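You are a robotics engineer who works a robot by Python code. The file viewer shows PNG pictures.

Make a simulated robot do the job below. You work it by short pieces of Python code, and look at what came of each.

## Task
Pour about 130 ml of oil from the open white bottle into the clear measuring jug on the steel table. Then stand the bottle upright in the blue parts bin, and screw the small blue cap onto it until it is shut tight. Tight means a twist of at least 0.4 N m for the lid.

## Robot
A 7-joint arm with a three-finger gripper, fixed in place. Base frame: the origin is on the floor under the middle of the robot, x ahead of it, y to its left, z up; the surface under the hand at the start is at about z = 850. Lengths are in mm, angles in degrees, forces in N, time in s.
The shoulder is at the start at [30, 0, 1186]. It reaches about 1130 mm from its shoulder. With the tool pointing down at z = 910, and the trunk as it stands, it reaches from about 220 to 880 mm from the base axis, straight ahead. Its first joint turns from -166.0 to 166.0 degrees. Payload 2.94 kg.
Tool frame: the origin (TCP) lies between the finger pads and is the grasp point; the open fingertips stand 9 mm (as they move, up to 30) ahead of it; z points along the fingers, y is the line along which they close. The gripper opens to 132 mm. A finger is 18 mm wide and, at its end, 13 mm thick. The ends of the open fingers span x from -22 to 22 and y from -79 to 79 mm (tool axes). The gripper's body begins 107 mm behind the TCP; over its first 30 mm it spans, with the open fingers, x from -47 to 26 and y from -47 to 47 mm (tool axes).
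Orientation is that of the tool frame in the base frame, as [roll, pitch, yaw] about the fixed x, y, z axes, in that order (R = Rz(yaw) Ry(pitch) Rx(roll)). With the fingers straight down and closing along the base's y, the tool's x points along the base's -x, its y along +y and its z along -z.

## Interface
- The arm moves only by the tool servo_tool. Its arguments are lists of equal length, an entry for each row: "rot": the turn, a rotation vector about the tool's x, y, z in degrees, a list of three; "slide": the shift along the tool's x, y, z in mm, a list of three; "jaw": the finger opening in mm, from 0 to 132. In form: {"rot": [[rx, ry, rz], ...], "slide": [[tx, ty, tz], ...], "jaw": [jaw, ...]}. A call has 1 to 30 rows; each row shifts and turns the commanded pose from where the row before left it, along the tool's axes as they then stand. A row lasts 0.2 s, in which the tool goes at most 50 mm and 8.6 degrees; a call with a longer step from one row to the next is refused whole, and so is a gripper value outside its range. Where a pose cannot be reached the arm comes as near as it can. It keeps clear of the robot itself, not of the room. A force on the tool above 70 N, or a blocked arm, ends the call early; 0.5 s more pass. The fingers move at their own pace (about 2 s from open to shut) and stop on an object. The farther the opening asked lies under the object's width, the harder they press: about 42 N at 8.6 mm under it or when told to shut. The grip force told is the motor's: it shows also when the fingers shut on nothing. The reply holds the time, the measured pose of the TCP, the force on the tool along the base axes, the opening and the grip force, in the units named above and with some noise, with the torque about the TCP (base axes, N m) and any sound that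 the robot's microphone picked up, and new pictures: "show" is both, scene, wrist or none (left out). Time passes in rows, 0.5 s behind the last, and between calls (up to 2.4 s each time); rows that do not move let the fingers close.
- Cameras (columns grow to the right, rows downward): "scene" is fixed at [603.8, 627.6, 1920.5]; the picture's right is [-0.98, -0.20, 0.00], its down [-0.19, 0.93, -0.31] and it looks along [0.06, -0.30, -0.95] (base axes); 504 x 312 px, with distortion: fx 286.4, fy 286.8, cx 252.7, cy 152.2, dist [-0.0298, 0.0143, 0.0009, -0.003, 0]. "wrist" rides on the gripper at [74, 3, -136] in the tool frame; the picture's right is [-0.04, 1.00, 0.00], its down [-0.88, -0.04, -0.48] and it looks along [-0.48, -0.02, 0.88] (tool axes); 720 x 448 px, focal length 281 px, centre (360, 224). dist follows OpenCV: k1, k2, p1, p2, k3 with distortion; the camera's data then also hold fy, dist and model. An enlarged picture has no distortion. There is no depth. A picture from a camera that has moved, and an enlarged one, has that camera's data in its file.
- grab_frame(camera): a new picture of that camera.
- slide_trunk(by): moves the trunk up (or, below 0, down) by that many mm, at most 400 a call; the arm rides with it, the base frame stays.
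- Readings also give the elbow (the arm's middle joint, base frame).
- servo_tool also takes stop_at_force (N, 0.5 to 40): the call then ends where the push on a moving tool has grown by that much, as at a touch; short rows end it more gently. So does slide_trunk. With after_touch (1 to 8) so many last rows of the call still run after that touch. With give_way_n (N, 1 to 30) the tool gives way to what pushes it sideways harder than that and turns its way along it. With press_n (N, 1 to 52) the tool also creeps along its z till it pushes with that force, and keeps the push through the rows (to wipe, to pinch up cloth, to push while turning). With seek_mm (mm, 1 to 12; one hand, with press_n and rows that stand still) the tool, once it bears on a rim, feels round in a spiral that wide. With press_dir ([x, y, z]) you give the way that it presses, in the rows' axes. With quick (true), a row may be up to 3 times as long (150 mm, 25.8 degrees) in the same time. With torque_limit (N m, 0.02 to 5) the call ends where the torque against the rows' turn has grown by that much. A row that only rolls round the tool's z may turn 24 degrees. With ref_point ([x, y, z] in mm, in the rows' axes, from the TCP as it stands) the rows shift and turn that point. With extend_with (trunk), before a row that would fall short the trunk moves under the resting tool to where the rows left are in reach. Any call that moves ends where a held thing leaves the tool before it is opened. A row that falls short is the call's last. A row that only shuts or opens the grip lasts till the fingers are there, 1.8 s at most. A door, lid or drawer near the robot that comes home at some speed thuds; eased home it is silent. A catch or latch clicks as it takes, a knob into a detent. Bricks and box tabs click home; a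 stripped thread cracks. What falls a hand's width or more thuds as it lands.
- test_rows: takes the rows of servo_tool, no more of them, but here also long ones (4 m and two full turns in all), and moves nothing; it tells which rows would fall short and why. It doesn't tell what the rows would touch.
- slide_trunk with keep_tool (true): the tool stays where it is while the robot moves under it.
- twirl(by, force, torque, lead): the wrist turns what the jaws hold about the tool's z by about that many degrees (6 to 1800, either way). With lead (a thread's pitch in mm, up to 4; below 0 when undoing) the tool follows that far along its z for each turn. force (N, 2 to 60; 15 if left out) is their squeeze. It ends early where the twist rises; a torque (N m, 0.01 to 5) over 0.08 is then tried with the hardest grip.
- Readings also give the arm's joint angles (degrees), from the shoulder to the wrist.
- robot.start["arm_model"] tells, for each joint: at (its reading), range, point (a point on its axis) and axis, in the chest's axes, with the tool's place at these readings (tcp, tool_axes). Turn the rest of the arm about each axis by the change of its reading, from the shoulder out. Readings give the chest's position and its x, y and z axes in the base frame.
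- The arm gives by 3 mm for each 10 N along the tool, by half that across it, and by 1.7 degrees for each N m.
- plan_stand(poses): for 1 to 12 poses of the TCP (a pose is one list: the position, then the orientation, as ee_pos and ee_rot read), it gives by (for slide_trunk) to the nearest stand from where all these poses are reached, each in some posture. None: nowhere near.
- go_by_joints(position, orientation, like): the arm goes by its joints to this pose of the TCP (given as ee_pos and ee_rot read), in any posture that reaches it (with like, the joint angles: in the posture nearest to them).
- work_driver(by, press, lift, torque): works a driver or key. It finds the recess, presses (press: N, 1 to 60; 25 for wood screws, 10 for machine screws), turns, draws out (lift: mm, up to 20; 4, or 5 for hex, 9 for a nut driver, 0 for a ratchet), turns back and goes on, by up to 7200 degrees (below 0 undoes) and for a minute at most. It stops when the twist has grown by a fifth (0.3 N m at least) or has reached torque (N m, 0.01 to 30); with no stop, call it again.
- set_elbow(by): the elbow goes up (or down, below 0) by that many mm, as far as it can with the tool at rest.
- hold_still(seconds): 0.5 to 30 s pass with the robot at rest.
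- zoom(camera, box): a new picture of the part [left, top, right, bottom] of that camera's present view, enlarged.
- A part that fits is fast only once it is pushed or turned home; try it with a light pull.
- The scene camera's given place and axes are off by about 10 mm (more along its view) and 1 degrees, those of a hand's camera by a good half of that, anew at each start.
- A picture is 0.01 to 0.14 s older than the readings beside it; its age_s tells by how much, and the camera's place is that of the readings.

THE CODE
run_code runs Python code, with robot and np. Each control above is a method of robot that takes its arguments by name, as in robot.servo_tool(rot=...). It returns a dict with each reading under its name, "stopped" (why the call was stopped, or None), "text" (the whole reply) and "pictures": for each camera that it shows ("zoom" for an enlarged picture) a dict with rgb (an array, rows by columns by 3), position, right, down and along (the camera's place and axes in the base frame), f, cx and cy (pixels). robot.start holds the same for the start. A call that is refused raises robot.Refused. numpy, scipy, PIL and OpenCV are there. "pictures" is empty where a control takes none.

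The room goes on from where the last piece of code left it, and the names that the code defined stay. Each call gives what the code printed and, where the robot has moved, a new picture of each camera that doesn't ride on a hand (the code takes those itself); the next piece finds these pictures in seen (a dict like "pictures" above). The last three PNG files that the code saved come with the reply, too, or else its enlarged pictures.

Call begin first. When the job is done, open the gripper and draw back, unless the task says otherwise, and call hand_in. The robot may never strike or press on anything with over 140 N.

Request:
begin()

```text
The code runs in /workdir/runs/start0.
clock: 0.0
ee_pos: [596.5, 213.0, 1282.5]
ee_rot: [-179.8, -0.1, 180.0]
wrist_force: [0.4, 0.1, -0.1]
torque: [-0.01, -0.01, 0.0]
grip_width: 132.1
gripper_force: 0.1
joint angles: [-20.6, 10.7, 17.5, 71.6, 0.0, 80.0, 20.6]
elbow: [204.6, 64.1, 1584.0]
trunk travel left (down, up): [-250.0, 290.0]
chest position: [4.7, 2.8, 1185.4]
chest axes: [[1.0, 0.0004, -0.0044], [-0.0004, 1.0, -0.0024], [0.0044, 0.0024, 1.0]]
at 0 s; pictures: scene
```

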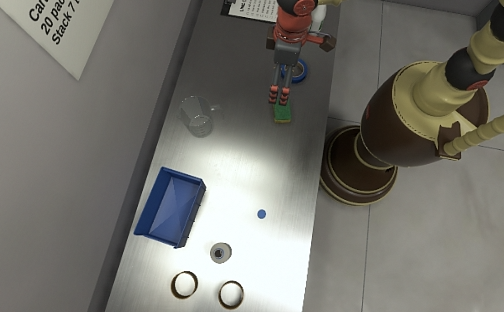

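```python
import numpy as np, cv2, json
from PIL import Image
print({k:v for k,v in robot.start.items() if k!='pictures'})
def save(p,name,scale=1):
    im=Image.fromarray(p['rgb'])
    if scale!=1: im=im.resize((int(im.width*scale),int(im.height*scale)),Image.LANCZOS)
    im.save(name)
r=robot.grab_frame(camera='wrist')
print(r['text']); 
w=r['pictures']['wrist']; print({k:v for k,v in w.items() if k!='rgb'})
save(w,'w.png',1.5)
z=robot.zoom(camera='scene',box=[120,150,300,312])
print({k:v for k,v in z['pictures']['zoom'].items() if k!='rgb'}, z['pictures']['zoom']['rgb'].shape)
save(z['pictures']['zoom'],'z1.png')
z=robot.zoom(camera='scene',box=[160,0,350,160])
save(z['pictures']['zoom'],'z2.png')
```

```text
{'stopped': None, 'text': 'clock: 0.0\nee_pos: [596.5, 213.0, 1282.5]\nee_rot: [-179.8, -0.1, 180.0]\nwrist_force: [0.4, 0.1, -0.1]\ntorque: [-0.01, -0.01, 0.0]\ngrip_width: 132.1\ngripper_force: 0.1\njoint angles: [-20.6, 10.7, 17.5, 71.6, 0.0, 80.0, 20.6]\nelbow: [204.6, 64.1, 1584.0]\ntrunk travel left (down, up): [-250.0, 290.0]\nchest position: [4.7, 2.8, 1185.4]\nchest axes: [[1.0, 0.0004, -0.0044], [-0.0004, 1.0, -0.0024], [0.0044, 0.0024, 1.0]]', 'clock': 0.0, 'ee_pos': [596.5, 213.0, 1282.5], 'ee_rot': [-179.8, -0.1, 180.0], 'wrist_force': [0.4, 0.1, -0.1], 'torque': [-0.01, -0.01, 0.0], 'grip_width': 132.1, 'gripper_force': 0.1, 'joint angles': [-20.6, 10.7, 17.5, 71.6, 0.0, 80.0, 20.6], 'elbow': [204.6, 64.1, 1584.0], 'trunk travel left (down, up)': [-250.0, 290.0], 'chest position': [4.7, 2.8, 1185.4], 'chest axes': [[1.0, 0.0004, -0.0044], [-0.0004, 1.0, -0.0024], [0.0044, 0.0024, 1.0]], 'arm_model': {'at': [-20.61, 10.69, 17.49, 71.57, 0.0, 80.05, 20.58], 'range': [[-164.0, 164.0], [-84.0, 118.0], [-26.0, 95.0], [2.0, 147.0], [-164.0, 164.0], [-115.0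, 115.0], [-172.0, 172.0]], 'point': [[25.6, -2.4, -176.8], [24.8, -2.9, 1.2], [62.7, 11.2, 221.1], [195.0, 60.8, 399.3], [323.4, 109.1, 418.5], [582.6, 206.6, 372.4], [583.1, 206.8, 302.4]], 'axis': [[0.0044, 0.0024, -1.0], [-0.3519, 0.936, 0.0007], [-0.3519, 0.936, 0.0007], [-0.3519, 0.936, 0.0007], [0.9232, 0.3473, -0.1645], [-0.3519, 0.936, 0.0008], [0.0076, 0.0037, -1.0]], 'slides': [False, False, False, False, False, False, False], 'tcp': [584.6, 207.6, 104.4], 'tool_axes': [[-1.0, -0.0004, -0.0076], [-0.0004, 1.0, 0.0037], [0.0076, 0.0037, -1.0]]}}
taken
{'position': array([ 522.3,  216.1, 1419. ]), 'right': array([ 4.180e-02,  9.991e-01, -9.000e-04]), 'down': array([ 0.8796, -0.0364,  0.4744]), 'along': array([ 0.474 , -0.0207, -0.8803]), 'f': 280.6, 'cx': 360.0, 'cy': 224.0, 'age_s': 0.023}
{'position': array([ 603.8,  627.6, 1920.5]), 'right': array([-0.9805, -0.1968,  0.    ]), 'down': array([-0.1871,  0.9325, -0.3089]), 'along': array([ 0.0608, -0.3029, -0.9511]), 'f': 549.0, 'cx': 333.6, 'cy': 4.2, 'age_s': 0.1} (313, 504, 3)
at 0 s; pictures: w.png, z1.png, z2.png
```

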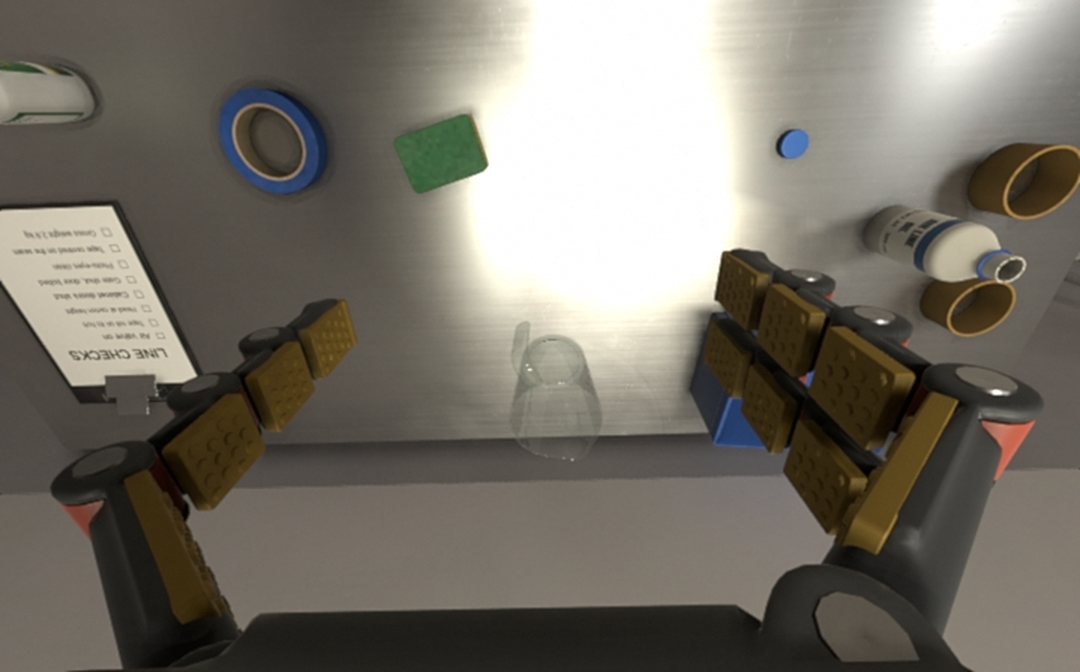

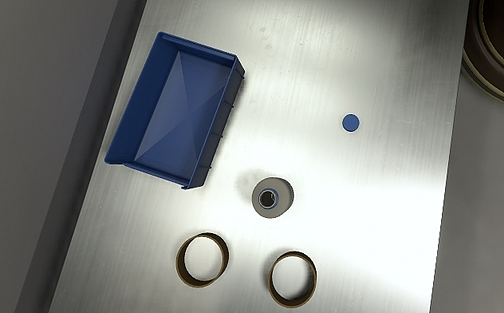

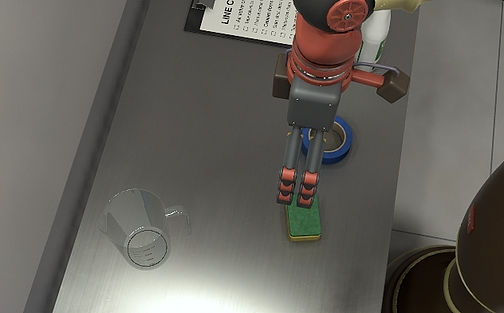

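```python
from scipy.spatial.transform import Rotation as Rot
np.set_printoptions(precision=1,suppress=True,linewidth=150)
def ray(p,u,v):
    if 'dist' in p and p['dist'] is not None:
        K=np.array([[p['f'],0,p['cx']],[0,p.get('fy',p['f']),p['cy']],[0,0,1.]])
        x,y=cv2.undistortPoints(np.array([[[u,v]]],float),K,np.array(p['dist'],float))[0,0]
    else:
        x=(u-p['cx'])/p['f']; y=(v-p['cy'])/p['f']
    d=x*np.array(p['right'])+y*np.array(p['down'])+np.array(p['along'])
    return np.array(p['position'],float), d/np.linalg.norm(d)
def onz(p,u,v,z):
    o,d=ray(p,u,v); return o+d*(z-o[2])/d[2]
def proj(p,X):
    X=np.atleast_2d(X)-np.array(p['position']); 
    a=X@np.array(p['along']); 
    return np.stack([p['cx']+p['f']*(X@np.array(p['right']))/a, p['cy']+p['f']*(X@np.array(p['down']))/a],-1).squeeze()
def tri(rays):
    A=np.zeros((3,3));b=np.zeros(3)
    for o,d in rays:
        M=np.eye(3)-np.outer(d,d);A+=M;b+=M@o
    X=np.linalg.solve(A,b)
    return X,[round(float(np.linalg.norm(np.cross(X-o,d))),1) for o,d in rays]
S=robot.start['pictures']['scene']
print({k:v for k,v in S.items() if k!='rgb'})
W0=w
for n,a,b in [('cap',(261.5,214),(793/1.5,143/1.5)),('mouth',(219,253.5),(1010/1.5,268/1.5)),('jugbase',(201.5,126),(553/1.5,360/1.5)),('sponge',(283,114),(441/1.5,152/1.5))]:
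    print(n,tri([ray(S,*a),ray(W0,*b)]))
z=robot.zoom(camera='wrist',box=[560,100,720,230]);save(z['pictures']['zoom'],'z1.png')
z=robot.zoom(camera='wrist',box=[310,200,440,320]);save(z['pictures']['zoom'],'z2.png')
z=robot.zoom(camera='scene',box=[160,88,240,143]);save(z['pictures']['zoom'],'z3.png',1.5)
```

```text
{'position': array([ 603.8,  627.6, 1920.5]), 'right': array([-1. , -0.2,  0. ]), 'down': array([-0.2,  0.9, -0.3]), 'along': array([ 0.1, -0.3, -1. ]), 'f': 286.4, 'cx': 252.7, 'cy': 152.2, 'fy': 286.8, 'dist': array([-0.,  0.,  0., -0.,  0.]), 'model': 'radial', 'age_s': 0.1}
cap (array([582.2, 517.1, 861.7]), [11.4, 11.4])
mouth (array([ 688.5,  672.5, 1020.7]), [8.8, 8.8])
jugbase (array([896.4, 216.1, 825.9]), [9.5, 9.5])
sponge (array([574.7,  76.1, 795.4]), [7.1, 7.1])
at 0 s; pictures: z1.png, z2.png, z3.png
```

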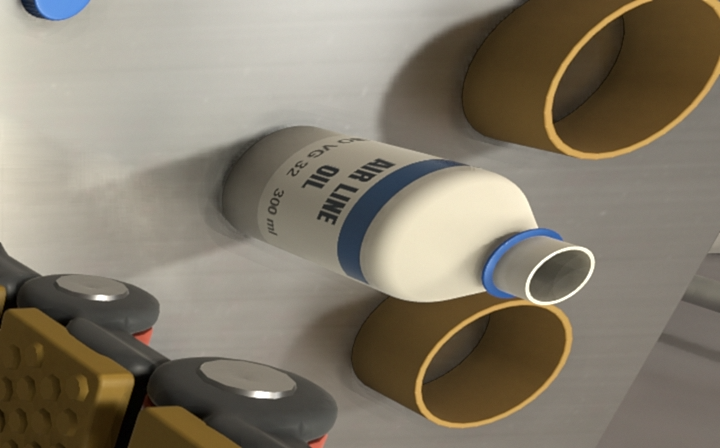

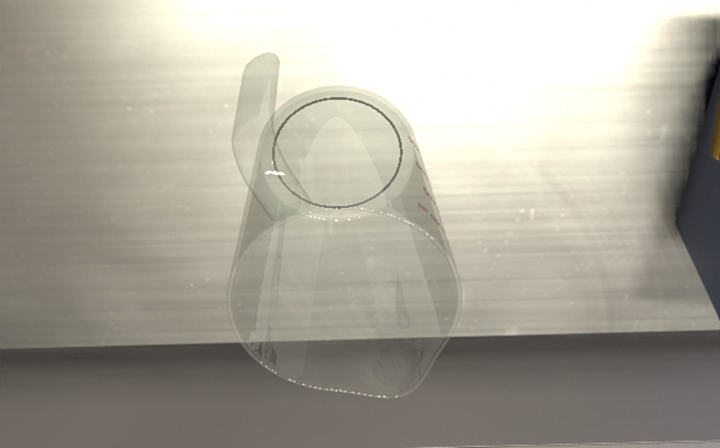

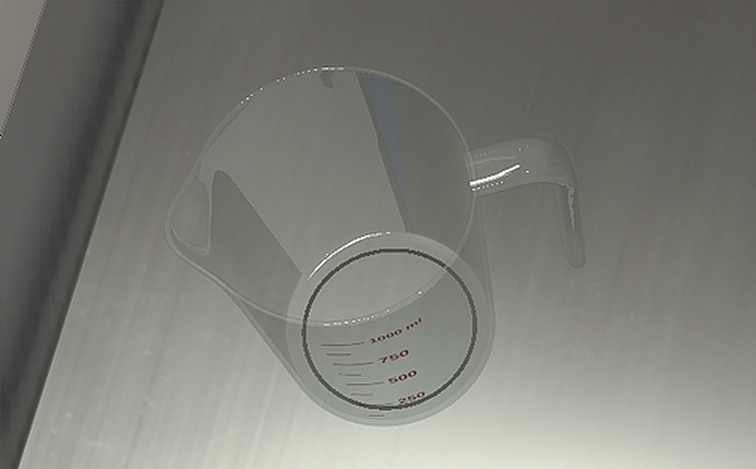

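```python
import pickle
last={'r':robot.start}
def RR(e): return Rot.from_euler('xyz',e,degrees=True)
def upd(r):
    if 'ee_pos' in r: last['r']=r
    return r
def pose():
    r=last['r']; return np.array(r['ee_pos'],float), RR(r['ee_rot'])
JAW={'v':132.}
def rows_for(poses,P0,R0):
    rot=[];sl=[]
    for P,R in poses:
        sl.append(R0.inv().apply(P-P0).tolist()); rot.append((R0.inv()*R).as_rotvec(degrees=True).tolist())
        P0,R0=P,R
    return rot,sl
def interp(P0,R0,P,R,step=35,astep=6.5,ease=True,nmin=1):
    dv=(R0.inv()*R).as_rotvec()
    n=max(nmin,int(np.ceil(max(np.linalg.norm(P-P0)/step,np.degrees(np.linalg.norm(dv))/astep))))
    if ease and n>=2:
        wts=np.ones(n+2); wts[0]=wts[-1]=0.33; wts[1]=wts[-2]=0.7
    else: wts=np.ones(n)
    s=np.cumsum(wts)/wts.sum()
    return [(P0+(P-P0)*t,R0*Rot.from_rotvec(dv*t)) for t in s]
def brief(r):
    print('t',r.get('clock'),'pos',r['ee_pos'],'rot',r['ee_rot'],'F',r['wrist_force'],'T',r['torque'],'jaw',r['grip_width'],r['gripper_force'],'q',r['joint angles'],'STOP:' if r['stopped'] else '',r['stopped'] or '', [ (k,v) for k,v in r.items() if 'sound' in k or 'heard' in k])
def runposes(ps,jaw=None,quiet=False,**kw):
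    if jaw is not None: JAW['v']=jaw
    P0,R0=pose()
    rot,sl=rows_for(ps,P0,R0)
    for i in range(0,len(rot),30):
        r=upd(robot.servo_tool(rot=rot[i:i+30],slide=sl[i:i+30],jaw=[JAW['v']]*len(rot[i:i+30]),**kw))
        if r['stopped']: break
    if not quiet or r['stopped']: brief(r)
    return r
def move(P,R=None,jaw=None,step=35,astep=6.5,ease=True,quiet=False,**kw):
    P0,R0=pose()
    if R is None: R=R0
    if P is None: P=P0
    return runposes(interp(P0,R0,np.array(P,float),R,step,astep,ease),jaw,quiet,**kw)
def test(P,R):
    P0,R0=pose()
    ps=interp(P0,R0,np.array(P,float),R,45,8,False)
    if len(ps)>30: ps=interp(P0,R0,np.array(P,float),R,1e9,1e9,False,30)
    rot,sl=rows_for(ps,P0,R0)
    return robot.test_rows(rot=rot,slide=sl,jaw=[JAW['v']]*len(rot))['text']
def Rdown(yaw=0,tilt=0):
    # fingers down, tilted outward by tilt toward heading yaw; camera on the near side
    return Rot.from_euler('z',yaw,degrees=True)*Rot.from_euler('y',-tilt,degrees=True)*Rot.from_matrix(np.diag([-1.,1,-1]))
views=[]
def shot(name=None,scale=1.5,cam='wrist'):
    p=robot.grab_frame(camera=cam)['pictures'][cam]
    p['pose']=pose(); views.append(p)
    if name: save(p,name,scale)
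    return p
def zoom(box,name=None,cam='wrist',scale=1):
    p=robot.zoom(camera=cam,box=[int(b) for b in box])['pictures']['zoom']; p['pose']=pose()
    if name: save(p,name,scale)
    return p
W0['pose']=pose(); views.append(W0)
print(test([640,480,1280],Rdown(0)))
move([640,480,1280],Rdown(0))
V1=shot('w.png')
```

```text
every row is in reach
t 3.3 pos [638.4, 479.5, 1280.8] rot [-179.9, 0.1, 180.0] F [0.7, -0.5, 0.2] T [-0.02, 0.0, 0.0] jaw 132.1 0.0 q [-38.2, 47.9, 1.4, 31.9, 0.0, 98.4, 38.2]   []
at 3 s; pictures: scene, w.png
```

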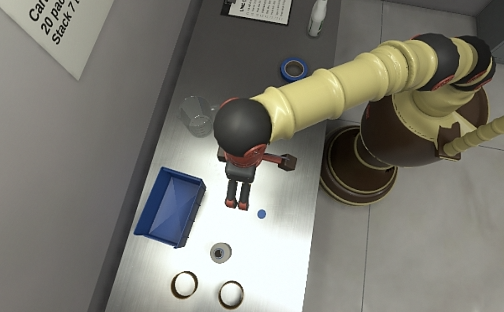

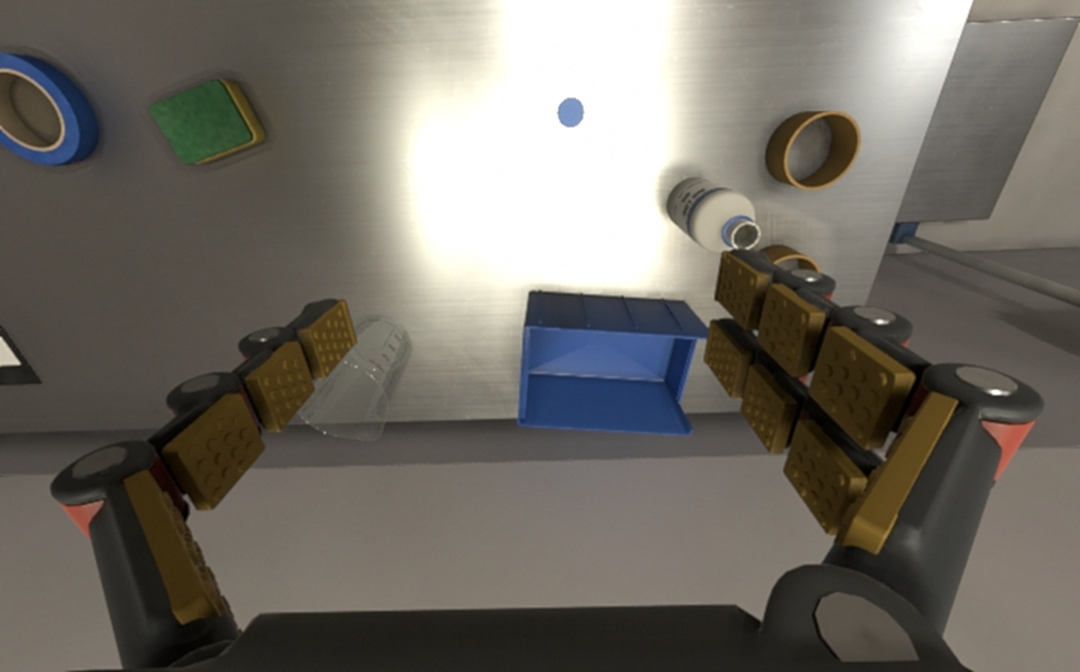

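```python
print(test([620,400,1200],Rdown(10,15)))
move([620,400,1200],Rdown(10,15))
V2=shot('w2.png')
print(test([560,560,1200],Rdown(0,20)))
move([560,560,1200],Rdown(0,20))
V3=shot('w3.png')
```

```text
every row is in reach
t 5.6 pos [618.4, 397.8, 1202.5] rot [179.4, 14.8, -170.1] F [0.1, 0.7, -0.1] T [0.01, -0.02, 0.01] jaw 132.1 0.1 q [-36.3, 15.9, 22.5, 69.3, -7.2, 58.6, 29.4]   []
every row is in reach
t 7.6 pos [562.7, 560.8, 1196.2] rot [-179.7, 20.2, -179.5] F [0.1, -0.8, -0.4] T [0.01, 0.02, 0.03] jaw 132.1 0.0 q [-52.0, 27.3, 18.9, 57.3, -17.7, 64.5, 57.6]   []
at 8 s; pictures: scene, w2.png, w3.png
```

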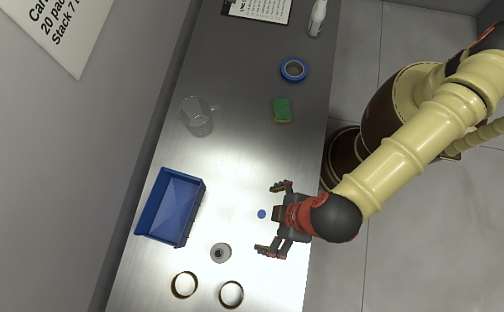

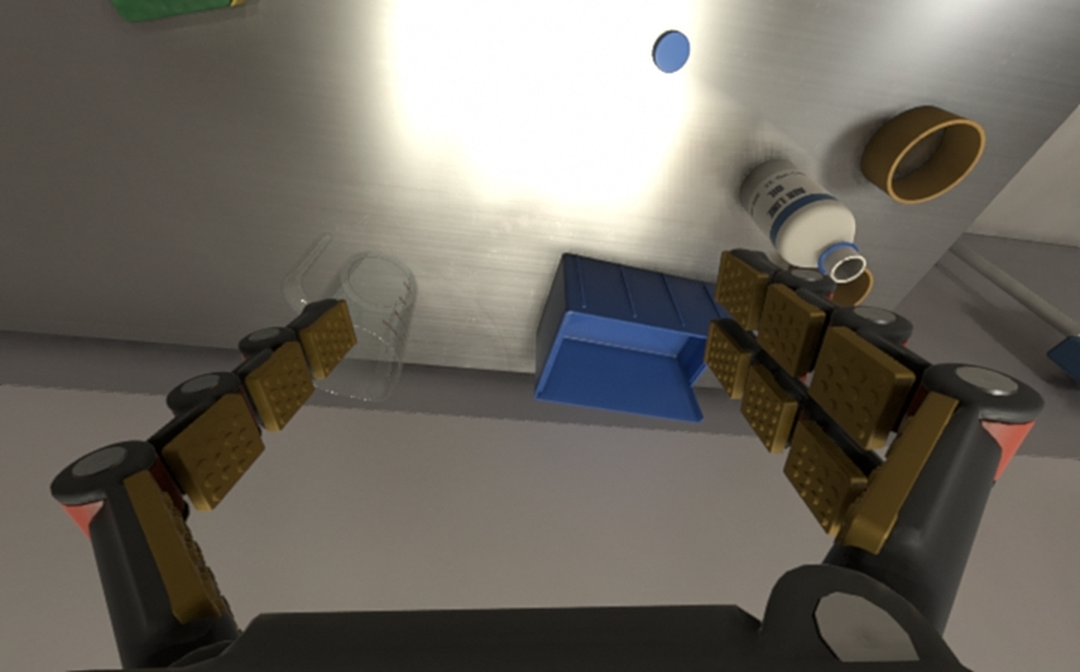

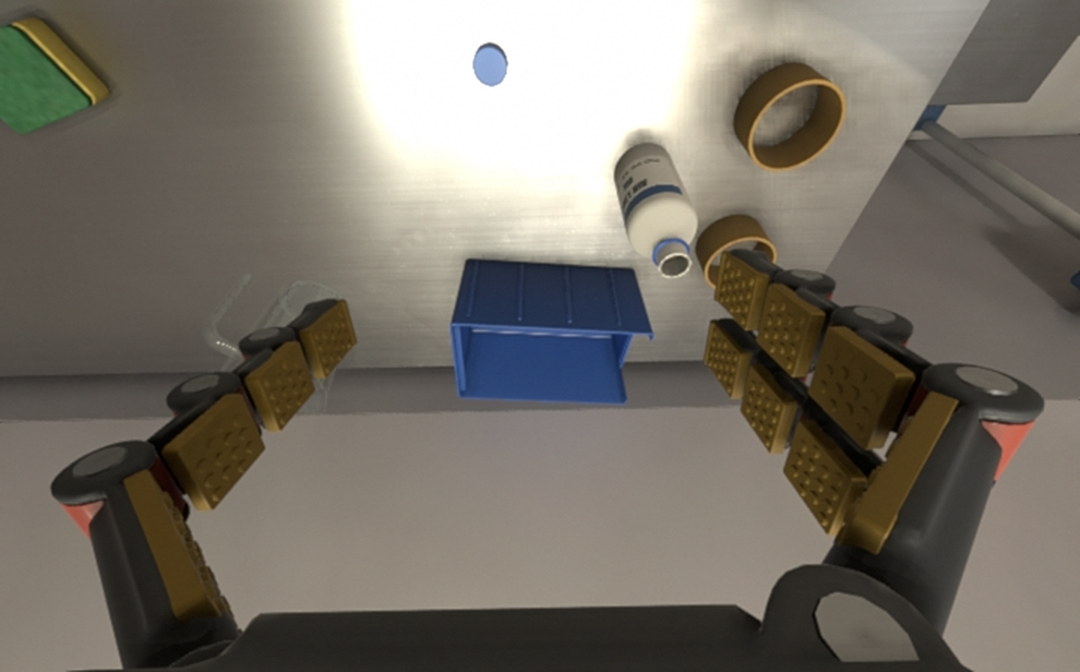

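```python
obs={
'cap':[(W0,793,143),(V1,570,112),(V2,672,51),(V3,490,66)],
'mouth':[(W0,1010,268),(V1,745,235),(V2,848,267),(V3,675,264)],
'bin_near_right_top':[(V1,525,326),(V2,567,310),(V3,452,323)],
'bin_far_right_top':[(V1,518,426),(V2,535,399),(V3,459,398)],
'bin_far_left_top':[(V1,691,434),(V2,702,420),(V3,626,402)],
'bin_near_left_top':[(V1,707,338),(V3,653,335)],
'bin_near_right_bot':[(V1,529,291),(V2,563,253),(V3,466,259)],
'bin_near_left_bot':[(V1,686,302),(V3,634,269)],
'ring1top':[(W0,1043,182),(V1,822,150),(V2,936,160),(V3,797,124)],
}
for k,o in obs.items():
    print(k,*tri([ray(p,u/1.5,v/1.5) for p,u,v in o]))
```

```text
cap [569.9 518.  863.2] [0.9, 0.8, 1.6, 0.6]
mouth [ 678.6  672.7 1020.1] [1.5, 0.9, 1.3, 1.3]
bin_near_right_top [790.9 454.7 972.2] [1.4, 0.9, 0.9]
bin_far_right_top [935.7 437.5 978.9] [1.3, 1.1, 1.2]
bin_far_left_top [959.3 670.5 978.1] [2.3, 2.4, 1.5]
bin_near_left_top [818.  679.3 973.8] [5.5, 5.5]
bin_near_right_bot [794.4 457.4 854.2] [0.9, 0.3, 0.9]
bin_near_left_bot [821.5 683.3 854.7] [1.9, 1.9]
ring1top [619.6 800.1 898. ] [2.7, 1.2, 2.4, 2.1]
at 8 s; pictures: none, as the robot has not moved
```

```python
for s in [2,5,10,10,20]:
    r=upd(robot.hold_still(seconds=s)); print(s,r['wrist_force'],r['torque'])
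print(r['text'])
def jaw(v,n=1,**kw):
    JAW['v']=v
    r=upd(robot.servo_tool(rot=[[0,0,0]]*n,slide=[[0,0,0]]*n,jaw=[v]*n,**kw)); brief(r); return r
jaw(58,2); shot('w1.png'); zoom([215,160,335,270],'z1.png',cam='scene',scale=1.5)
jaw(30,2); shot('w2.png')
```

```text
2 [-0.4, 0.7, 0.7] [-0.03, 0.0, 0.0]
5 [-0.1, -0.7, 0.1] [0.02, -0.03, 0.0]
10 [0.8, 0.4, -0.5] [0.0, 0.0, 0.01]
10 [-0.4, 0.3, 0.0] [0.0, 0.03, 0.03]
20 [-0.3, -0.8, 0.2] [0.04, 0.03, -0.01]
clock: 54.6
ee_pos: [563.0, 561.2, 1196.2]
ee_rot: [-179.6, 20.2, -180.0]
wrist_force: [-0.3, -0.8, 0.2]
mean force: [-0.02, 0.01, -0.01]
torque: [0.04, 0.03, -0.01]
grip_width: 132.1
gripper_force: 0.1
joint angles: [-52.0, 27.6, 18.7, 57.1, -17.8, 64.9, 58.1]
elbow: [211.5, 230.0, 1510.1]
trunk travel left (down, up): [-250.0, 290.0]
chest position: [4.1, 5.2, 1184.5]
chest axes: [[1.0, 0.0, -0.004], [0.0, 1.0, -0.0052], [0.004, 0.0052, 1.0]]
t 57.0 pos [562.8, 563.9, 1197.7] rot [-179.7, 20.4, 179.8] F [0.7, -0.1, 0.5] T [0.0, 0.01, 0.0] jaw 58.1 0.1 q [-52.1, 27.6, 18.7, 57.0, -17.9, 64.8, 58.3]   []
t 58.1 pos [563.0, 561.4, 1195.5] rot [-179.6, 20.3, 179.9] F [0.0, -0.9, -0.1] T [-0.01, 0.01, 0.02] jaw 29.9 0.0 q [-52.0, 27.6, 18.7, 57.0, -17.9, 64.9, 58.2]   []
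at 58 s; pictures: scene, w1.png, z1.png, w2.png
```

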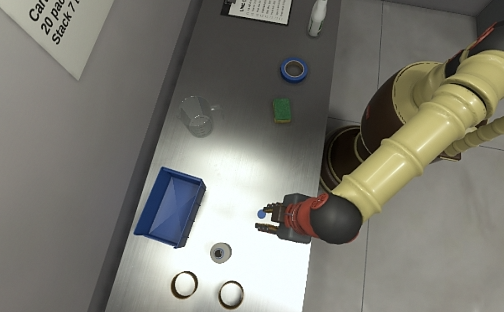

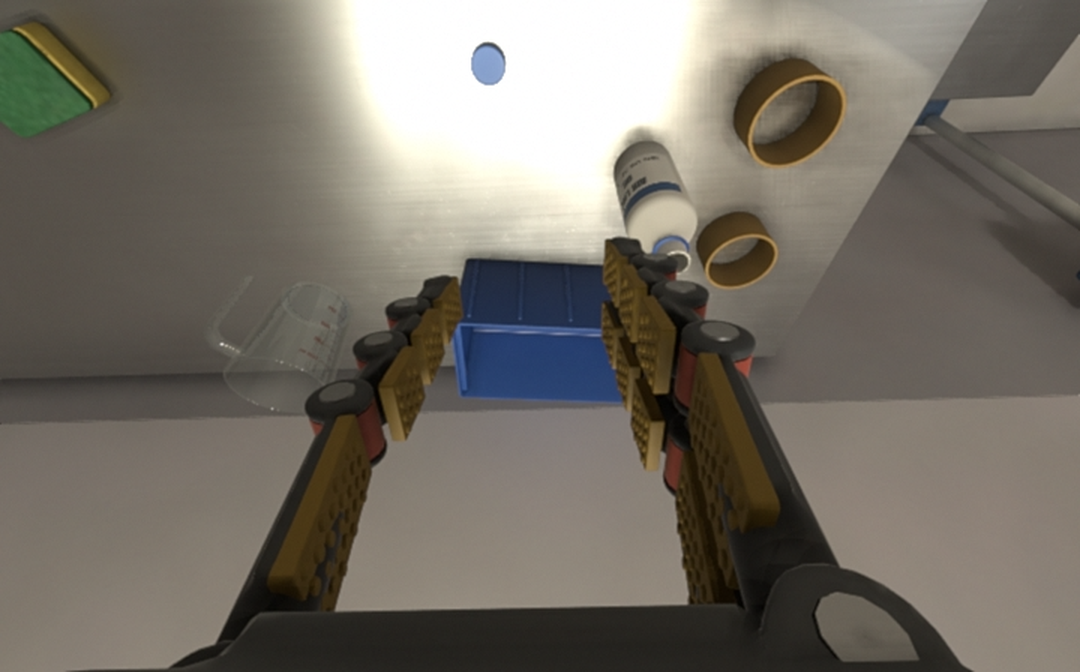

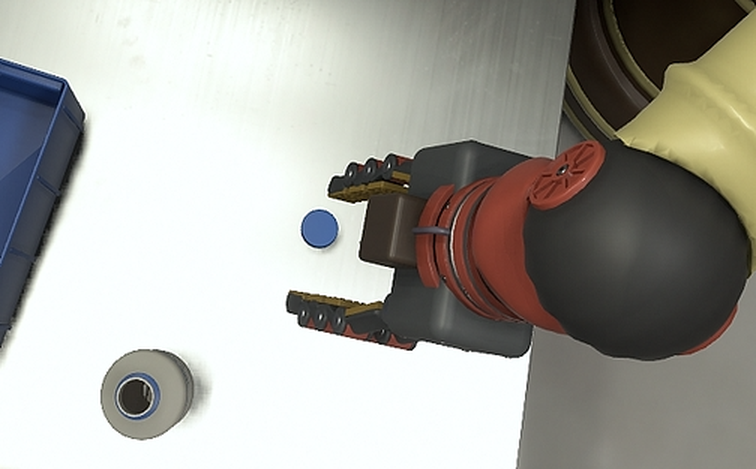

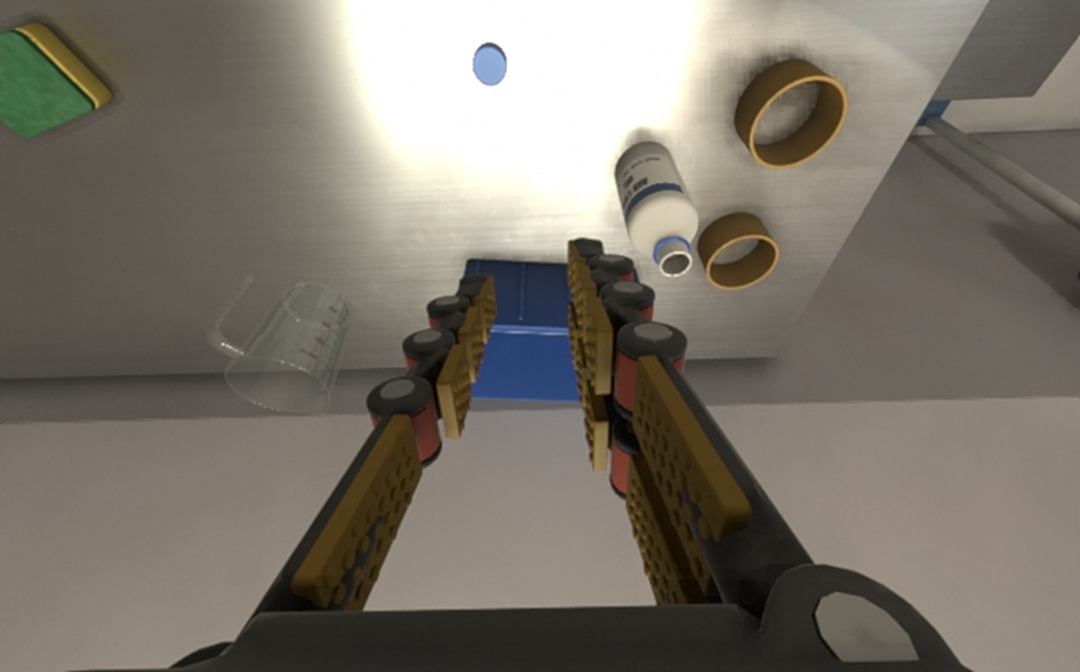

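```python
def zoom_at(p,X,half,name=None,scale=1):
    u,v=proj(p,np.array(X,float)); h=half; wd=half*720/448
    l,t=u-wd,v-h
    l=min(max(l,0),720-2*wd); t=min(max(t,0),448-2*h)
    return zoom([l,t,l+2*wd,t+2*h],name,scale=scale)
capv=[]
CAP=np.array([570,518,863.])
jaw(132,1)
for P,yaw,tilt in [([540,490,1120],40,0),([540,490,1000],40,0),([560,500,960],0,0),([560,500,960],-50,0),([550,500,960],100,0),([530,480,960],40,30)]:
    R=Rdown(yaw,tilt); t=test(P,R); print(t)
    if 'every row' not in t: continue
    move(P,R); upd(robot.hold_still(seconds=1))
    p=shot(); capv.append((p,zoom_at(p,CAP,45)))
def montage(ims,name,cols=2,scale=1):
    h,w=ims[0].shape[:2]; rows=(len(ims)+cols-1)//cols
    M=np.zeros((rows*h,cols*w,3),np.uint8)
    for i,a in enumerate(ims):
        a=cv2.resize(a,(w,h)); M[i//cols*h:i//cols*h+h,i%cols*w:i%cols*w+w]=a
    im=Image.fromarray(M)
    if scale!=1: im=im.resize((int(im.width*scale),int(im.height*scale)),Image.LANCZOS)
    im.save(name)
montage([a['rgb'] for a,b in capv],'m1.png'); montage([b['rgb'] for a,b in capv],'m2.png')
```

```text
t 60.1 pos [562.4, 561.1, 1196.4] rot [-179.7, 20.1, -180.0] F [-0.1, -0.4, 0.9] T [-0.03, -0.02, 0.01] jaw 131.5 0.0 q [-52.0, 27.7, 18.7, 56.9, -17.6, 64.9, 57.9]   []
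every row is in reach
t 62.4 pos [539.8, 491.2, 1122.1] rot [-179.8, 0.0, -139.6] F [-0.7, -0.4, 0.0] T [-0.02, 0.02, 0.02] jaw 131.5 0.0 q [-43.9, 27.6, 20.5, 62.7, -0.1, 68.8, 3.7]   []
every row is in reach
t 64.9 pos [541.1, 491.9, 999.4] rot [179.8, 0.0, -140.4] F [-0.9, -0.8, 0.4] T [0.0, -0.02, -0.05] jaw 131.5 0.1 q [-43.8, 32.0, 25.8, 64.8, 0.3, 57.2, 3.9]   []
every row is in reach
t 68.2 pos [558.1, 497.9, 959.3] rot [-179.7, 0.2, -179.9] F [0.8, -0.6, -0.1] T [-0.02, -0.01, 0.02] jaw 131.5 0.0 q [-43.5, 37.2, 25.5, 61.4, -0.4, 55.7, 43.5]   []
every row is in reach
t 71.7 pos [559.5, 499.7, 962.0] rot [-179.8, -0.1, 129.7] F [-0.4, 0.5, -0.1] T [0.0, 0.0, 0.01] jaw 131.5 0.2 q [-43.3, 37.6, 25.1, 60.9, 0.2, 56.2, 93.5]   []
every row is in reach
t 78.4 pos [550.3, 500.6, 958.8] rot [-180.0, 0.1, -79.6] F [0.0, 0.5, -0.1] T [0.03, -0.01, 0.01] jaw 131.5 0.1 q [-43.9, 36.6, 25.5, 62.5, 0.1, 54.9, -56.5]   []
every row is in reach
t 82.4 pos [529.0, 479.7, 958.6] rot [180.0, 30.1, -140.1] F [0.5, -0.7, -0.7] T [0.0, -0.02, -0.01] jaw 131.5 0.1 q [-44.8, 13.3, 43.8, 84.2, -16.3, 8.7, 20.4]   []
at 83 s; pictures: scene, m1.png, m2.png
```

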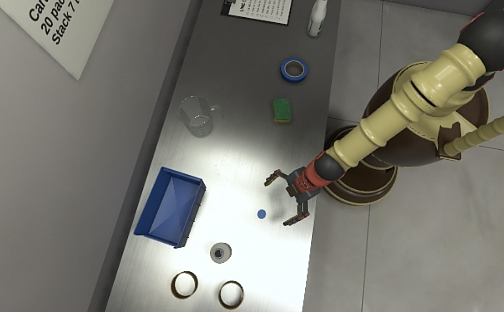

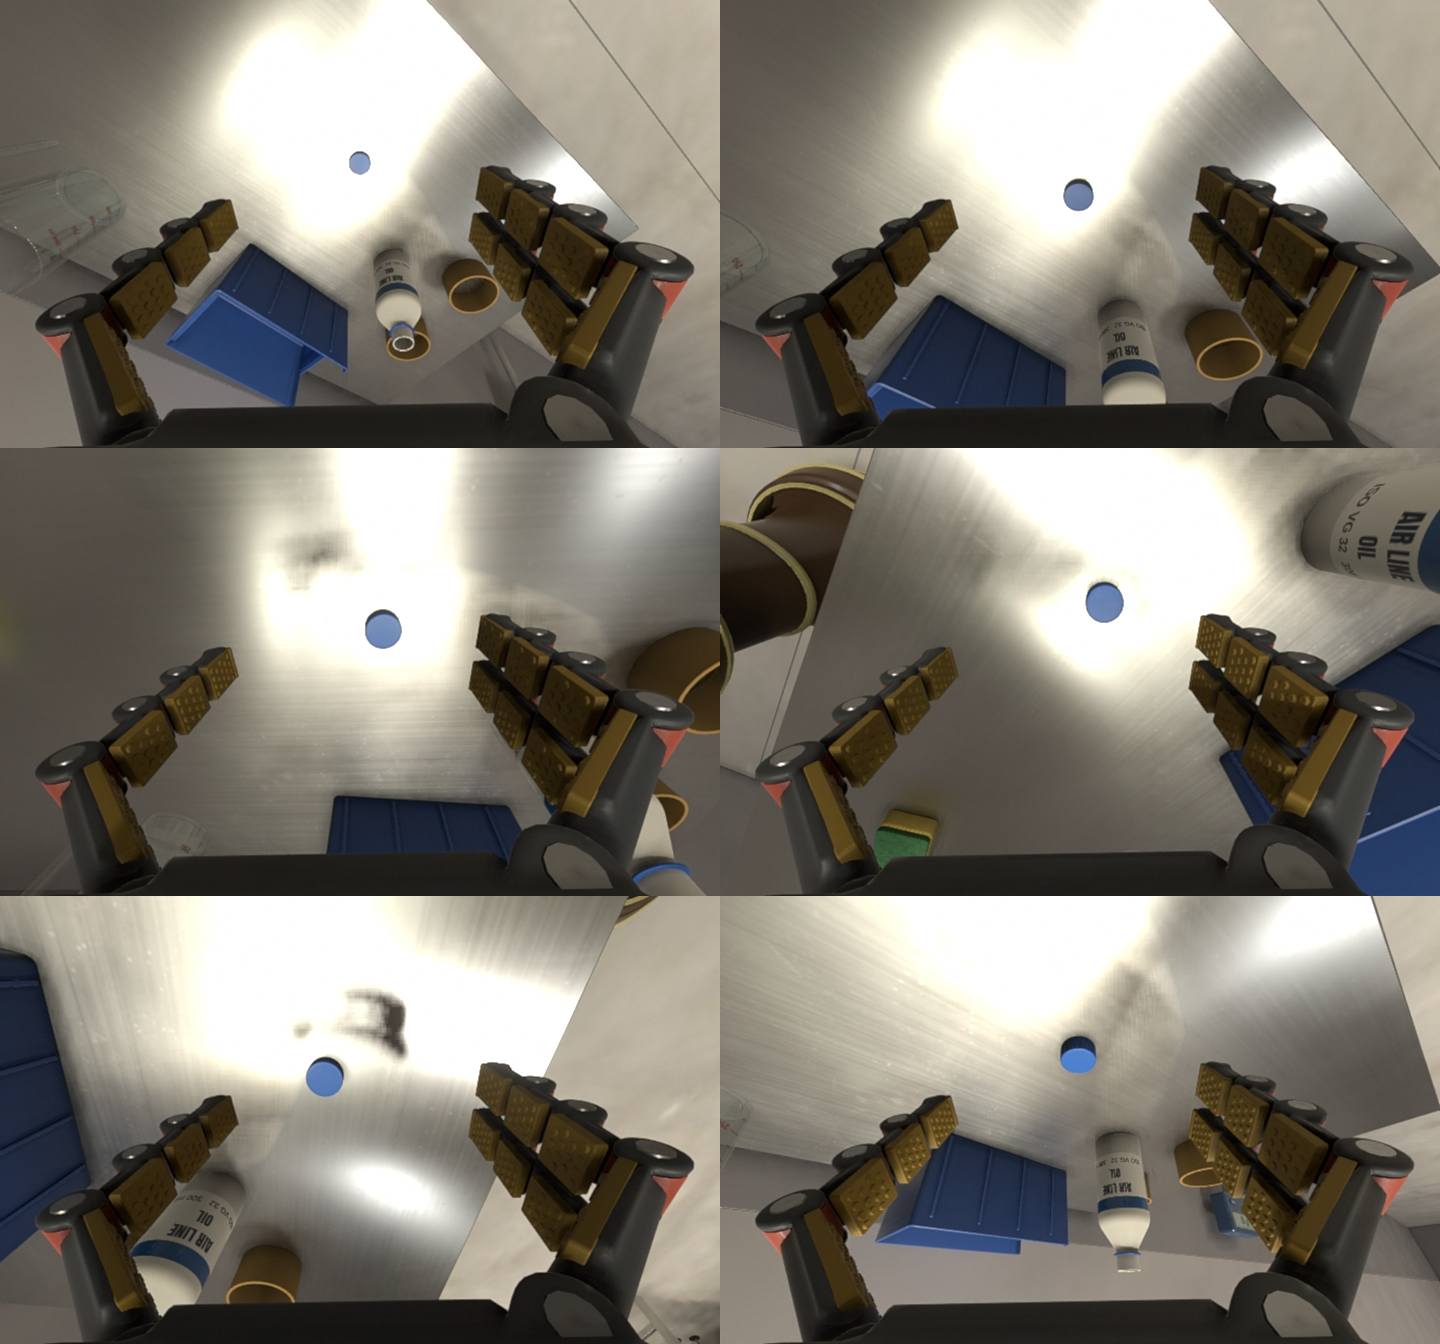

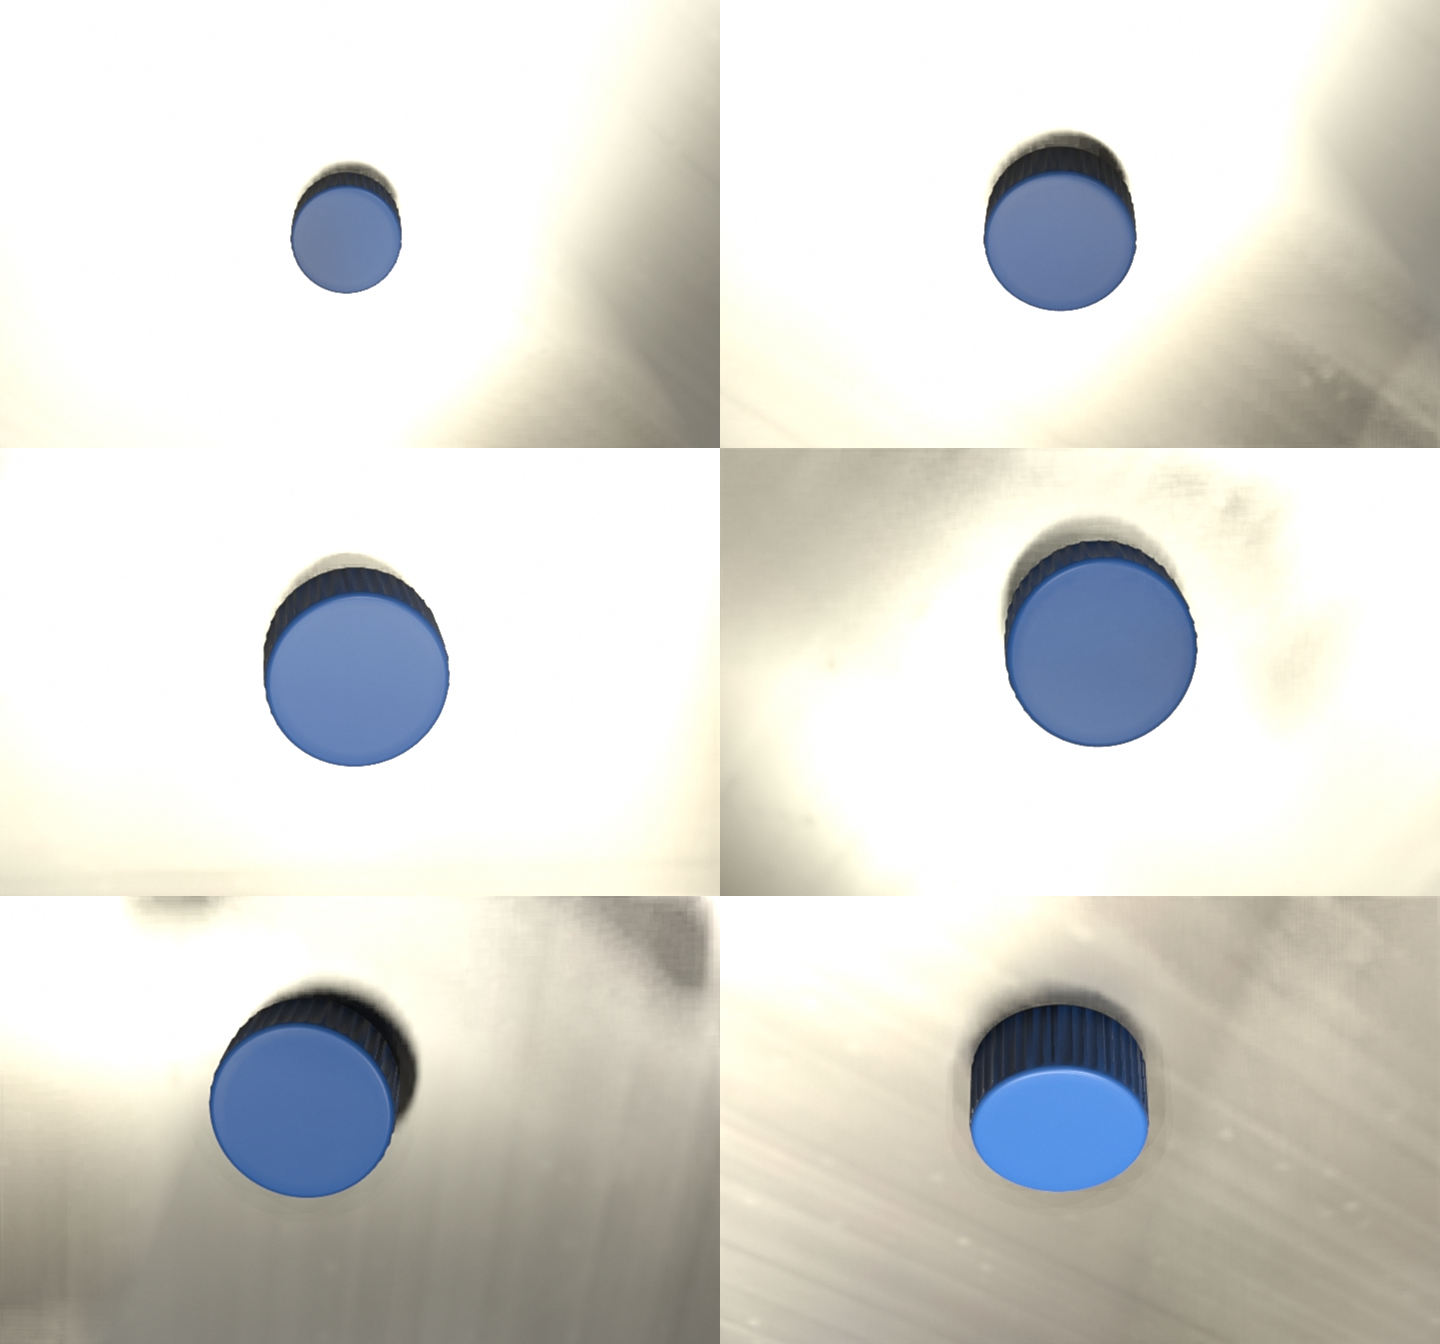

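```python
from scipy.optimize import least_squares
def captop(p):
    a=p['rgb'].astype(int); m=((a[...,2]-a[...,0]>35)&(a[...,2]>105)).astype(np.uint8)
    m=cv2.morphologyEx(m,cv2.MORPH_OPEN,np.ones((5,5),np.uint8))
    cs,_=cv2.findContours(m,cv2.RETR_EXTERNAL,cv2.CHAIN_APPROX_NONE); c=max(cs,key=cv2.contourArea)[:,0].astype(float)
    return c+0.5
def rays(p,uv):
    d=np.outer((uv[:,0]-p['cx'])/p['f'],p['right'])+np.outer((uv[:,1]-p['cy'])/p['f'],p['down'])+np.array(p['along'])
    return np.array(p['position'],float),d/np.linalg.norm(d,axis=1)[:,None]
def cal(p,c):
    # c: 3 shift (tool axes), 3 rotvec deg (tool axes)
    R=p['pose'][1]; q=dict(p); dR=R*Rot.from_rotvec(c[3:6],degrees=True)*R.inv()
    q['position']=np.array(p['position'])+R.apply(c[:3])
    for k in ('right','down','along'): q[k]=dR.apply(np.array(p[k],float))
    return q
cts=[captop(b)[::8] for a,b in capv]
def res(x,use):
    out=[]
    for (a,b),c in zip(capv,cts):
        q=cal(b,x[4:]) ; o,d=rays(q,c); X=o+d*((x[2]-o[2])/d[:,2])[:,None]
        out.append((np.linalg.norm(X[:,:2]-x[:2],axis=1)-x[3])/np.sqrt(len(c))*3)
    out.append(x[4:7]/(5 if use else 1e-3)); out.append(x[7:]/(0.6 if use else 1e-4))
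    return np.concatenate(out)
for use in (0,1):
    s=least_squares(res,np.r_[570,518,863,15,np.zeros(6)],args=(use,)); print(np.round(s.x,2).tolist(),s.cost)
    for (a,b),c in zip(capv,cts):
        q=cal(b,s.x[4:]); o,d=rays(q,c); X=o+d*((s.x[2]-o[2])/d[:,2])[:,None]
        f=least_squares(lambda y:np.linalg.norm(X[:,:2]-y[:2],axis=1)-y[2],[570,518,15]); print('  ',np.round(f.x,2).tolist())
for a,b in capv:
    P,R=a['pose']; print(R.inv().apply(a['position']-P), R.inv().apply(b['position']-P))
B1=zoom([290,225,510,385],'z1.png',scale=2)
```

```text
[576.5, 519.21, 857.53, 16.49, -0.0, 0.0, -0.0, -0.0, -0.0, -0.0] 175.65353289231064
   [576.62, 517.53, 15.84]
   [577.45, 518.02, 16.09]
   [573.31, 517.6, 16.42]
   [571.67, 522.08, 16.28]
   [581.24, 519.98, 16.43]
   [578.68, 519.63, 16.67]
[575.71, 521.55, 865.0, 15.75, -6.6, 3.95, 0.61, 0.11, 0.32, -0.17] 5.697285806691579
   [575.66, 521.54, 15.48]
   [576.01, 521.99, 15.57]
   [575.34, 520.79, 15.81]
   [575.93, 521.71, 15.69]
   [575.89, 521.39, 15.83]
   [575.43, 521.92, 16.09]
[  73.3    2.7 -135.2] [  73.3    2.7 -135.2]
[  74.     3.8 -136.6] [  74.     3.8 -136.6]
[  73.7    3.3 -136.5] [  73.7    3.3 -136.5]
[  73.7    4.8 -135.4] [  73.7    4.8 -135.4]
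[  72.9    1.8 -137.7] [  72.9    1.8 -137.7]
[  71.4    3.7 -135.4] [  71.4    3.7 -135.4]
at 83 s; pictures: z1.png
```

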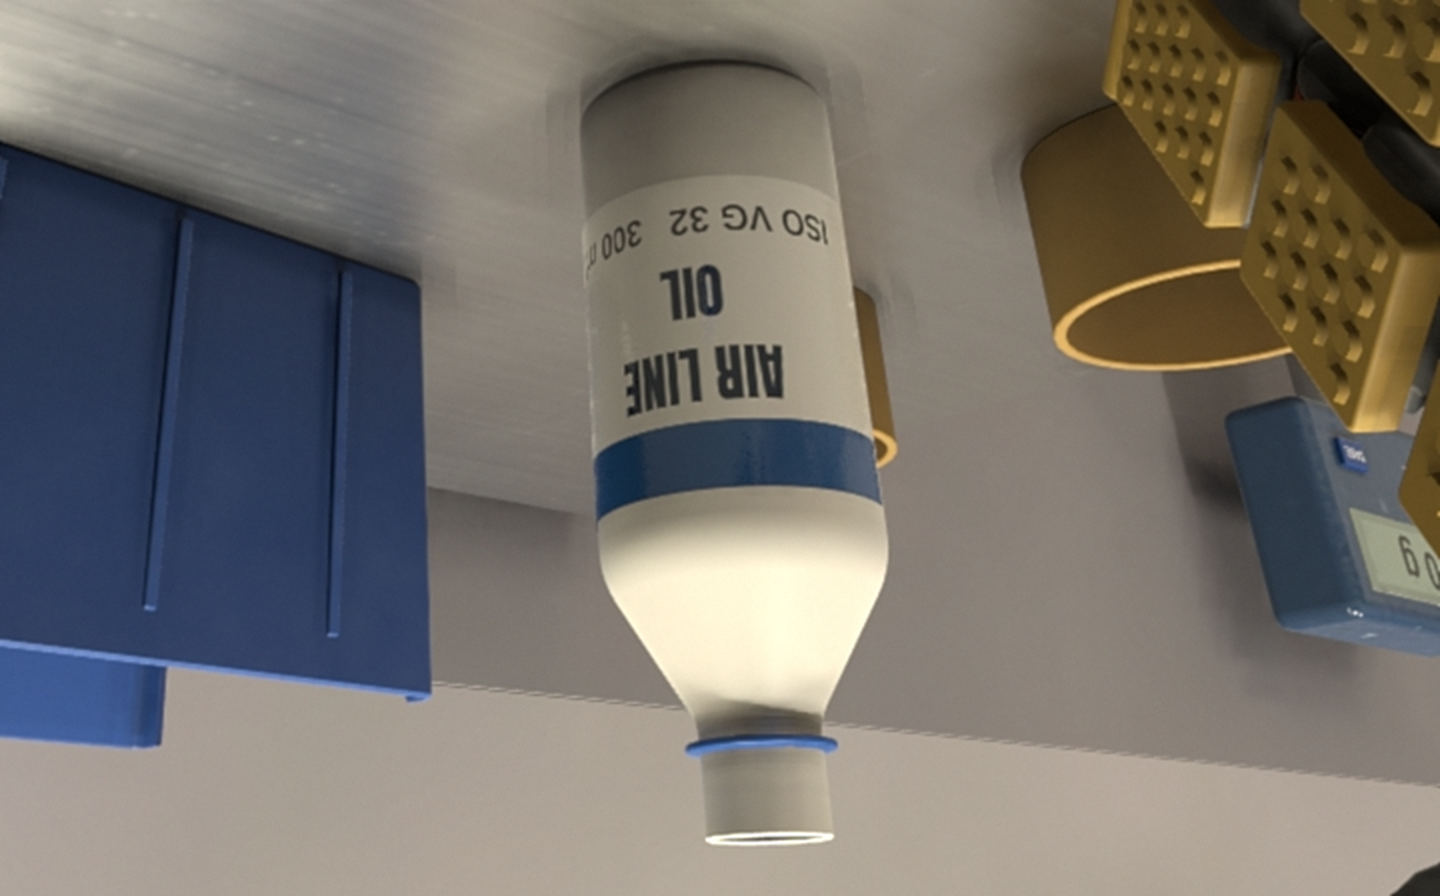

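```python
C=s.x[4:].copy()
for k,o in obs.items():
    print(k,*tri([ray(cal(p,C),u/1.5,v/1.5) for p,u,v in o]))
o=obs['mouth']
M,e=tri([ray(cal(p,C),u/1.5,v/1.5) for p,u,v in o]+[ray(cal(B1,C),769/2,838/2),ray(cal(capv[0][0],C),403.5,343.5)]); print(M,e)
def sil(p,u,v,ax):
    o,d=ray(p,u,v); t=((ax[:2]-o[:2])@d[:2])/(d[:2]@d[:2]); X=o+t*d
    return np.array([np.cross(d[:2]/np.linalg.norm(d[:2]),X[:2]-ax[:2]),X[2]])
q=cal(B1,C)
for l,r_ in [((581,125),(829,112)),((586,300),(853,290)),((594,460),(875,440)),((599,540),(888,535)),((603,575),(885,575)),((615,603),(873,605)),((650,655),(848,657)),((690,712),(826,712)),((696,730),(822,725)),((685,749),(838,745)),((702,765),(828,762)),((706,840),(833,836))]:
    a=sil(q,l[0]/2,l[1]/2,M);b=sil(q,r_[0]/2,r_[1]/2,M); print(a,b,'r',round(abs(a[0]-b[0])/2,1))
```

```text
cap [573.2 520.8 863.5] [0.7, 0.9, 1.9, 1.2]
mouth [ 681.9  675.7 1020. ] [0.2, 0.9, 1.4, 0.7]
bin_near_right_top [793.4 458.8 974. ] [1.2, 1.2, 1.0]
bin_far_right_top [937.  442.2 980.1] [1.1, 1.2, 0.9]
bin_far_left_top [959.9 673.6 978.5] [2.2, 2.6, 1.1]
bin_near_left_top [819.5 681.9 975.4] [5.9, 5.9]
bin_near_right_bot [796.5 461.2 856.3] [0.8, 0.6, 0.6]
bin_near_left_bot [822.4 685.6 857.1] [1.5, 1.5]
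ring1top [622.1 802.7 897.7] [1.5, 1.2, 2.6, 1.1]
[ 682.1  675.1 1020.7] [0.4, 0.8, 2.0, 0.3, 0.9, 1.8]
[-31.6 855.3] [ 32.2 857.9] r 31.9
[-32.6 903.3] [ 31.7 905.7] r 32.2
[-32.7 942.3] [ 31.7 941.6] r 32.2
[-32.5 960.3] [ 31.5 962.6] r 32.0
[-32.  967.8] [ 29.7 970.8] r 30.8
[-29.6 973.8] [ 26.3 976.8] r 28.0
[-22.7 984.7] [ 19.6 986.9] r 21.1
[-15.  996.3] [ 13.6 997.3] r 14.3
[-14.  999.8] [ 12.4 999.8] r 13.2
[ -16.6 1003.4] [  15.2 1003.7] r 15.9
[ -13.3 1006.5] [  12.8 1006.8] r 13.0
[ -13.7 1020.4] [  12.  1020.4] r 12.9
at 83 s; pictures: none, as the robot has not moved
```

```python
JUG=np.array([885,217,930.])
jv=[]
move([560,400,1080],Rdown(20,30))
for P,yaw,tilt in [([720,330,1080],-25,35),([780,200,1120],10,15),([680,180,960],10,50)]:
    R=Rdown(yaw,tilt); t=test(P,R); print(t)
    if 'every row' not in t: continue
    move(P,R); upd(robot.hold_still(seconds=1))
    p=shot(); jv.append((p,zoom_at(p,JUG,100)))
for i,(a,b) in enumerate(jv): save(b,f'j{i}.png',1.5)
```

```text
t 85.3 pos [560.3, 400.8, 1080.5] rot [179.8, 30.2, -160.4] F [0.1, -0.1, -0.1] T [0.02, 0.02, -0.01] jaw 131.5 0.1 q [-41.3, -0.7, 44.7, 84.7, -25.5, 24.8, 42.4]   []
every row is in reach
t 87.6 pos [719.1, 330.6, 1079.3] rot [180.0, 34.8, 154.7] F [-0.2, -0.4, -0.6] T [-0.02, 0.01, -0.01] jaw 131.5 0.1 q [-35.6, 19.0, 42.2, 57.7, -40.7, 49.9, 84.8]   []
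every row is in reach
t 90.7 pos [781.2, 200.7, 1122.8] rot [-179.8, 15.1, -169.4] F [-1.0, 0.3, 0.2] T [-0.03, 0.02, 0.02] jaw 131.5 0.1 q [-15.3, 24.6, 28.9, 56.6, -1.7, 54.4, 5.6]   []
every row is in reach
t 96.3 pos [677.3, 177.3, 962.1] rot [-179.9, 49.8, -170.3] F [0.4, 0.0, -0.2] T [-0.03, -0.02, 0.0] jaw 131.5 0.1 q [-17.6, -17.8, 96.7, 59.6, -143.6, 10.2, 149.2]   []
at 97 s; pictures: scene, j0.png, j1.png, j2.png
```

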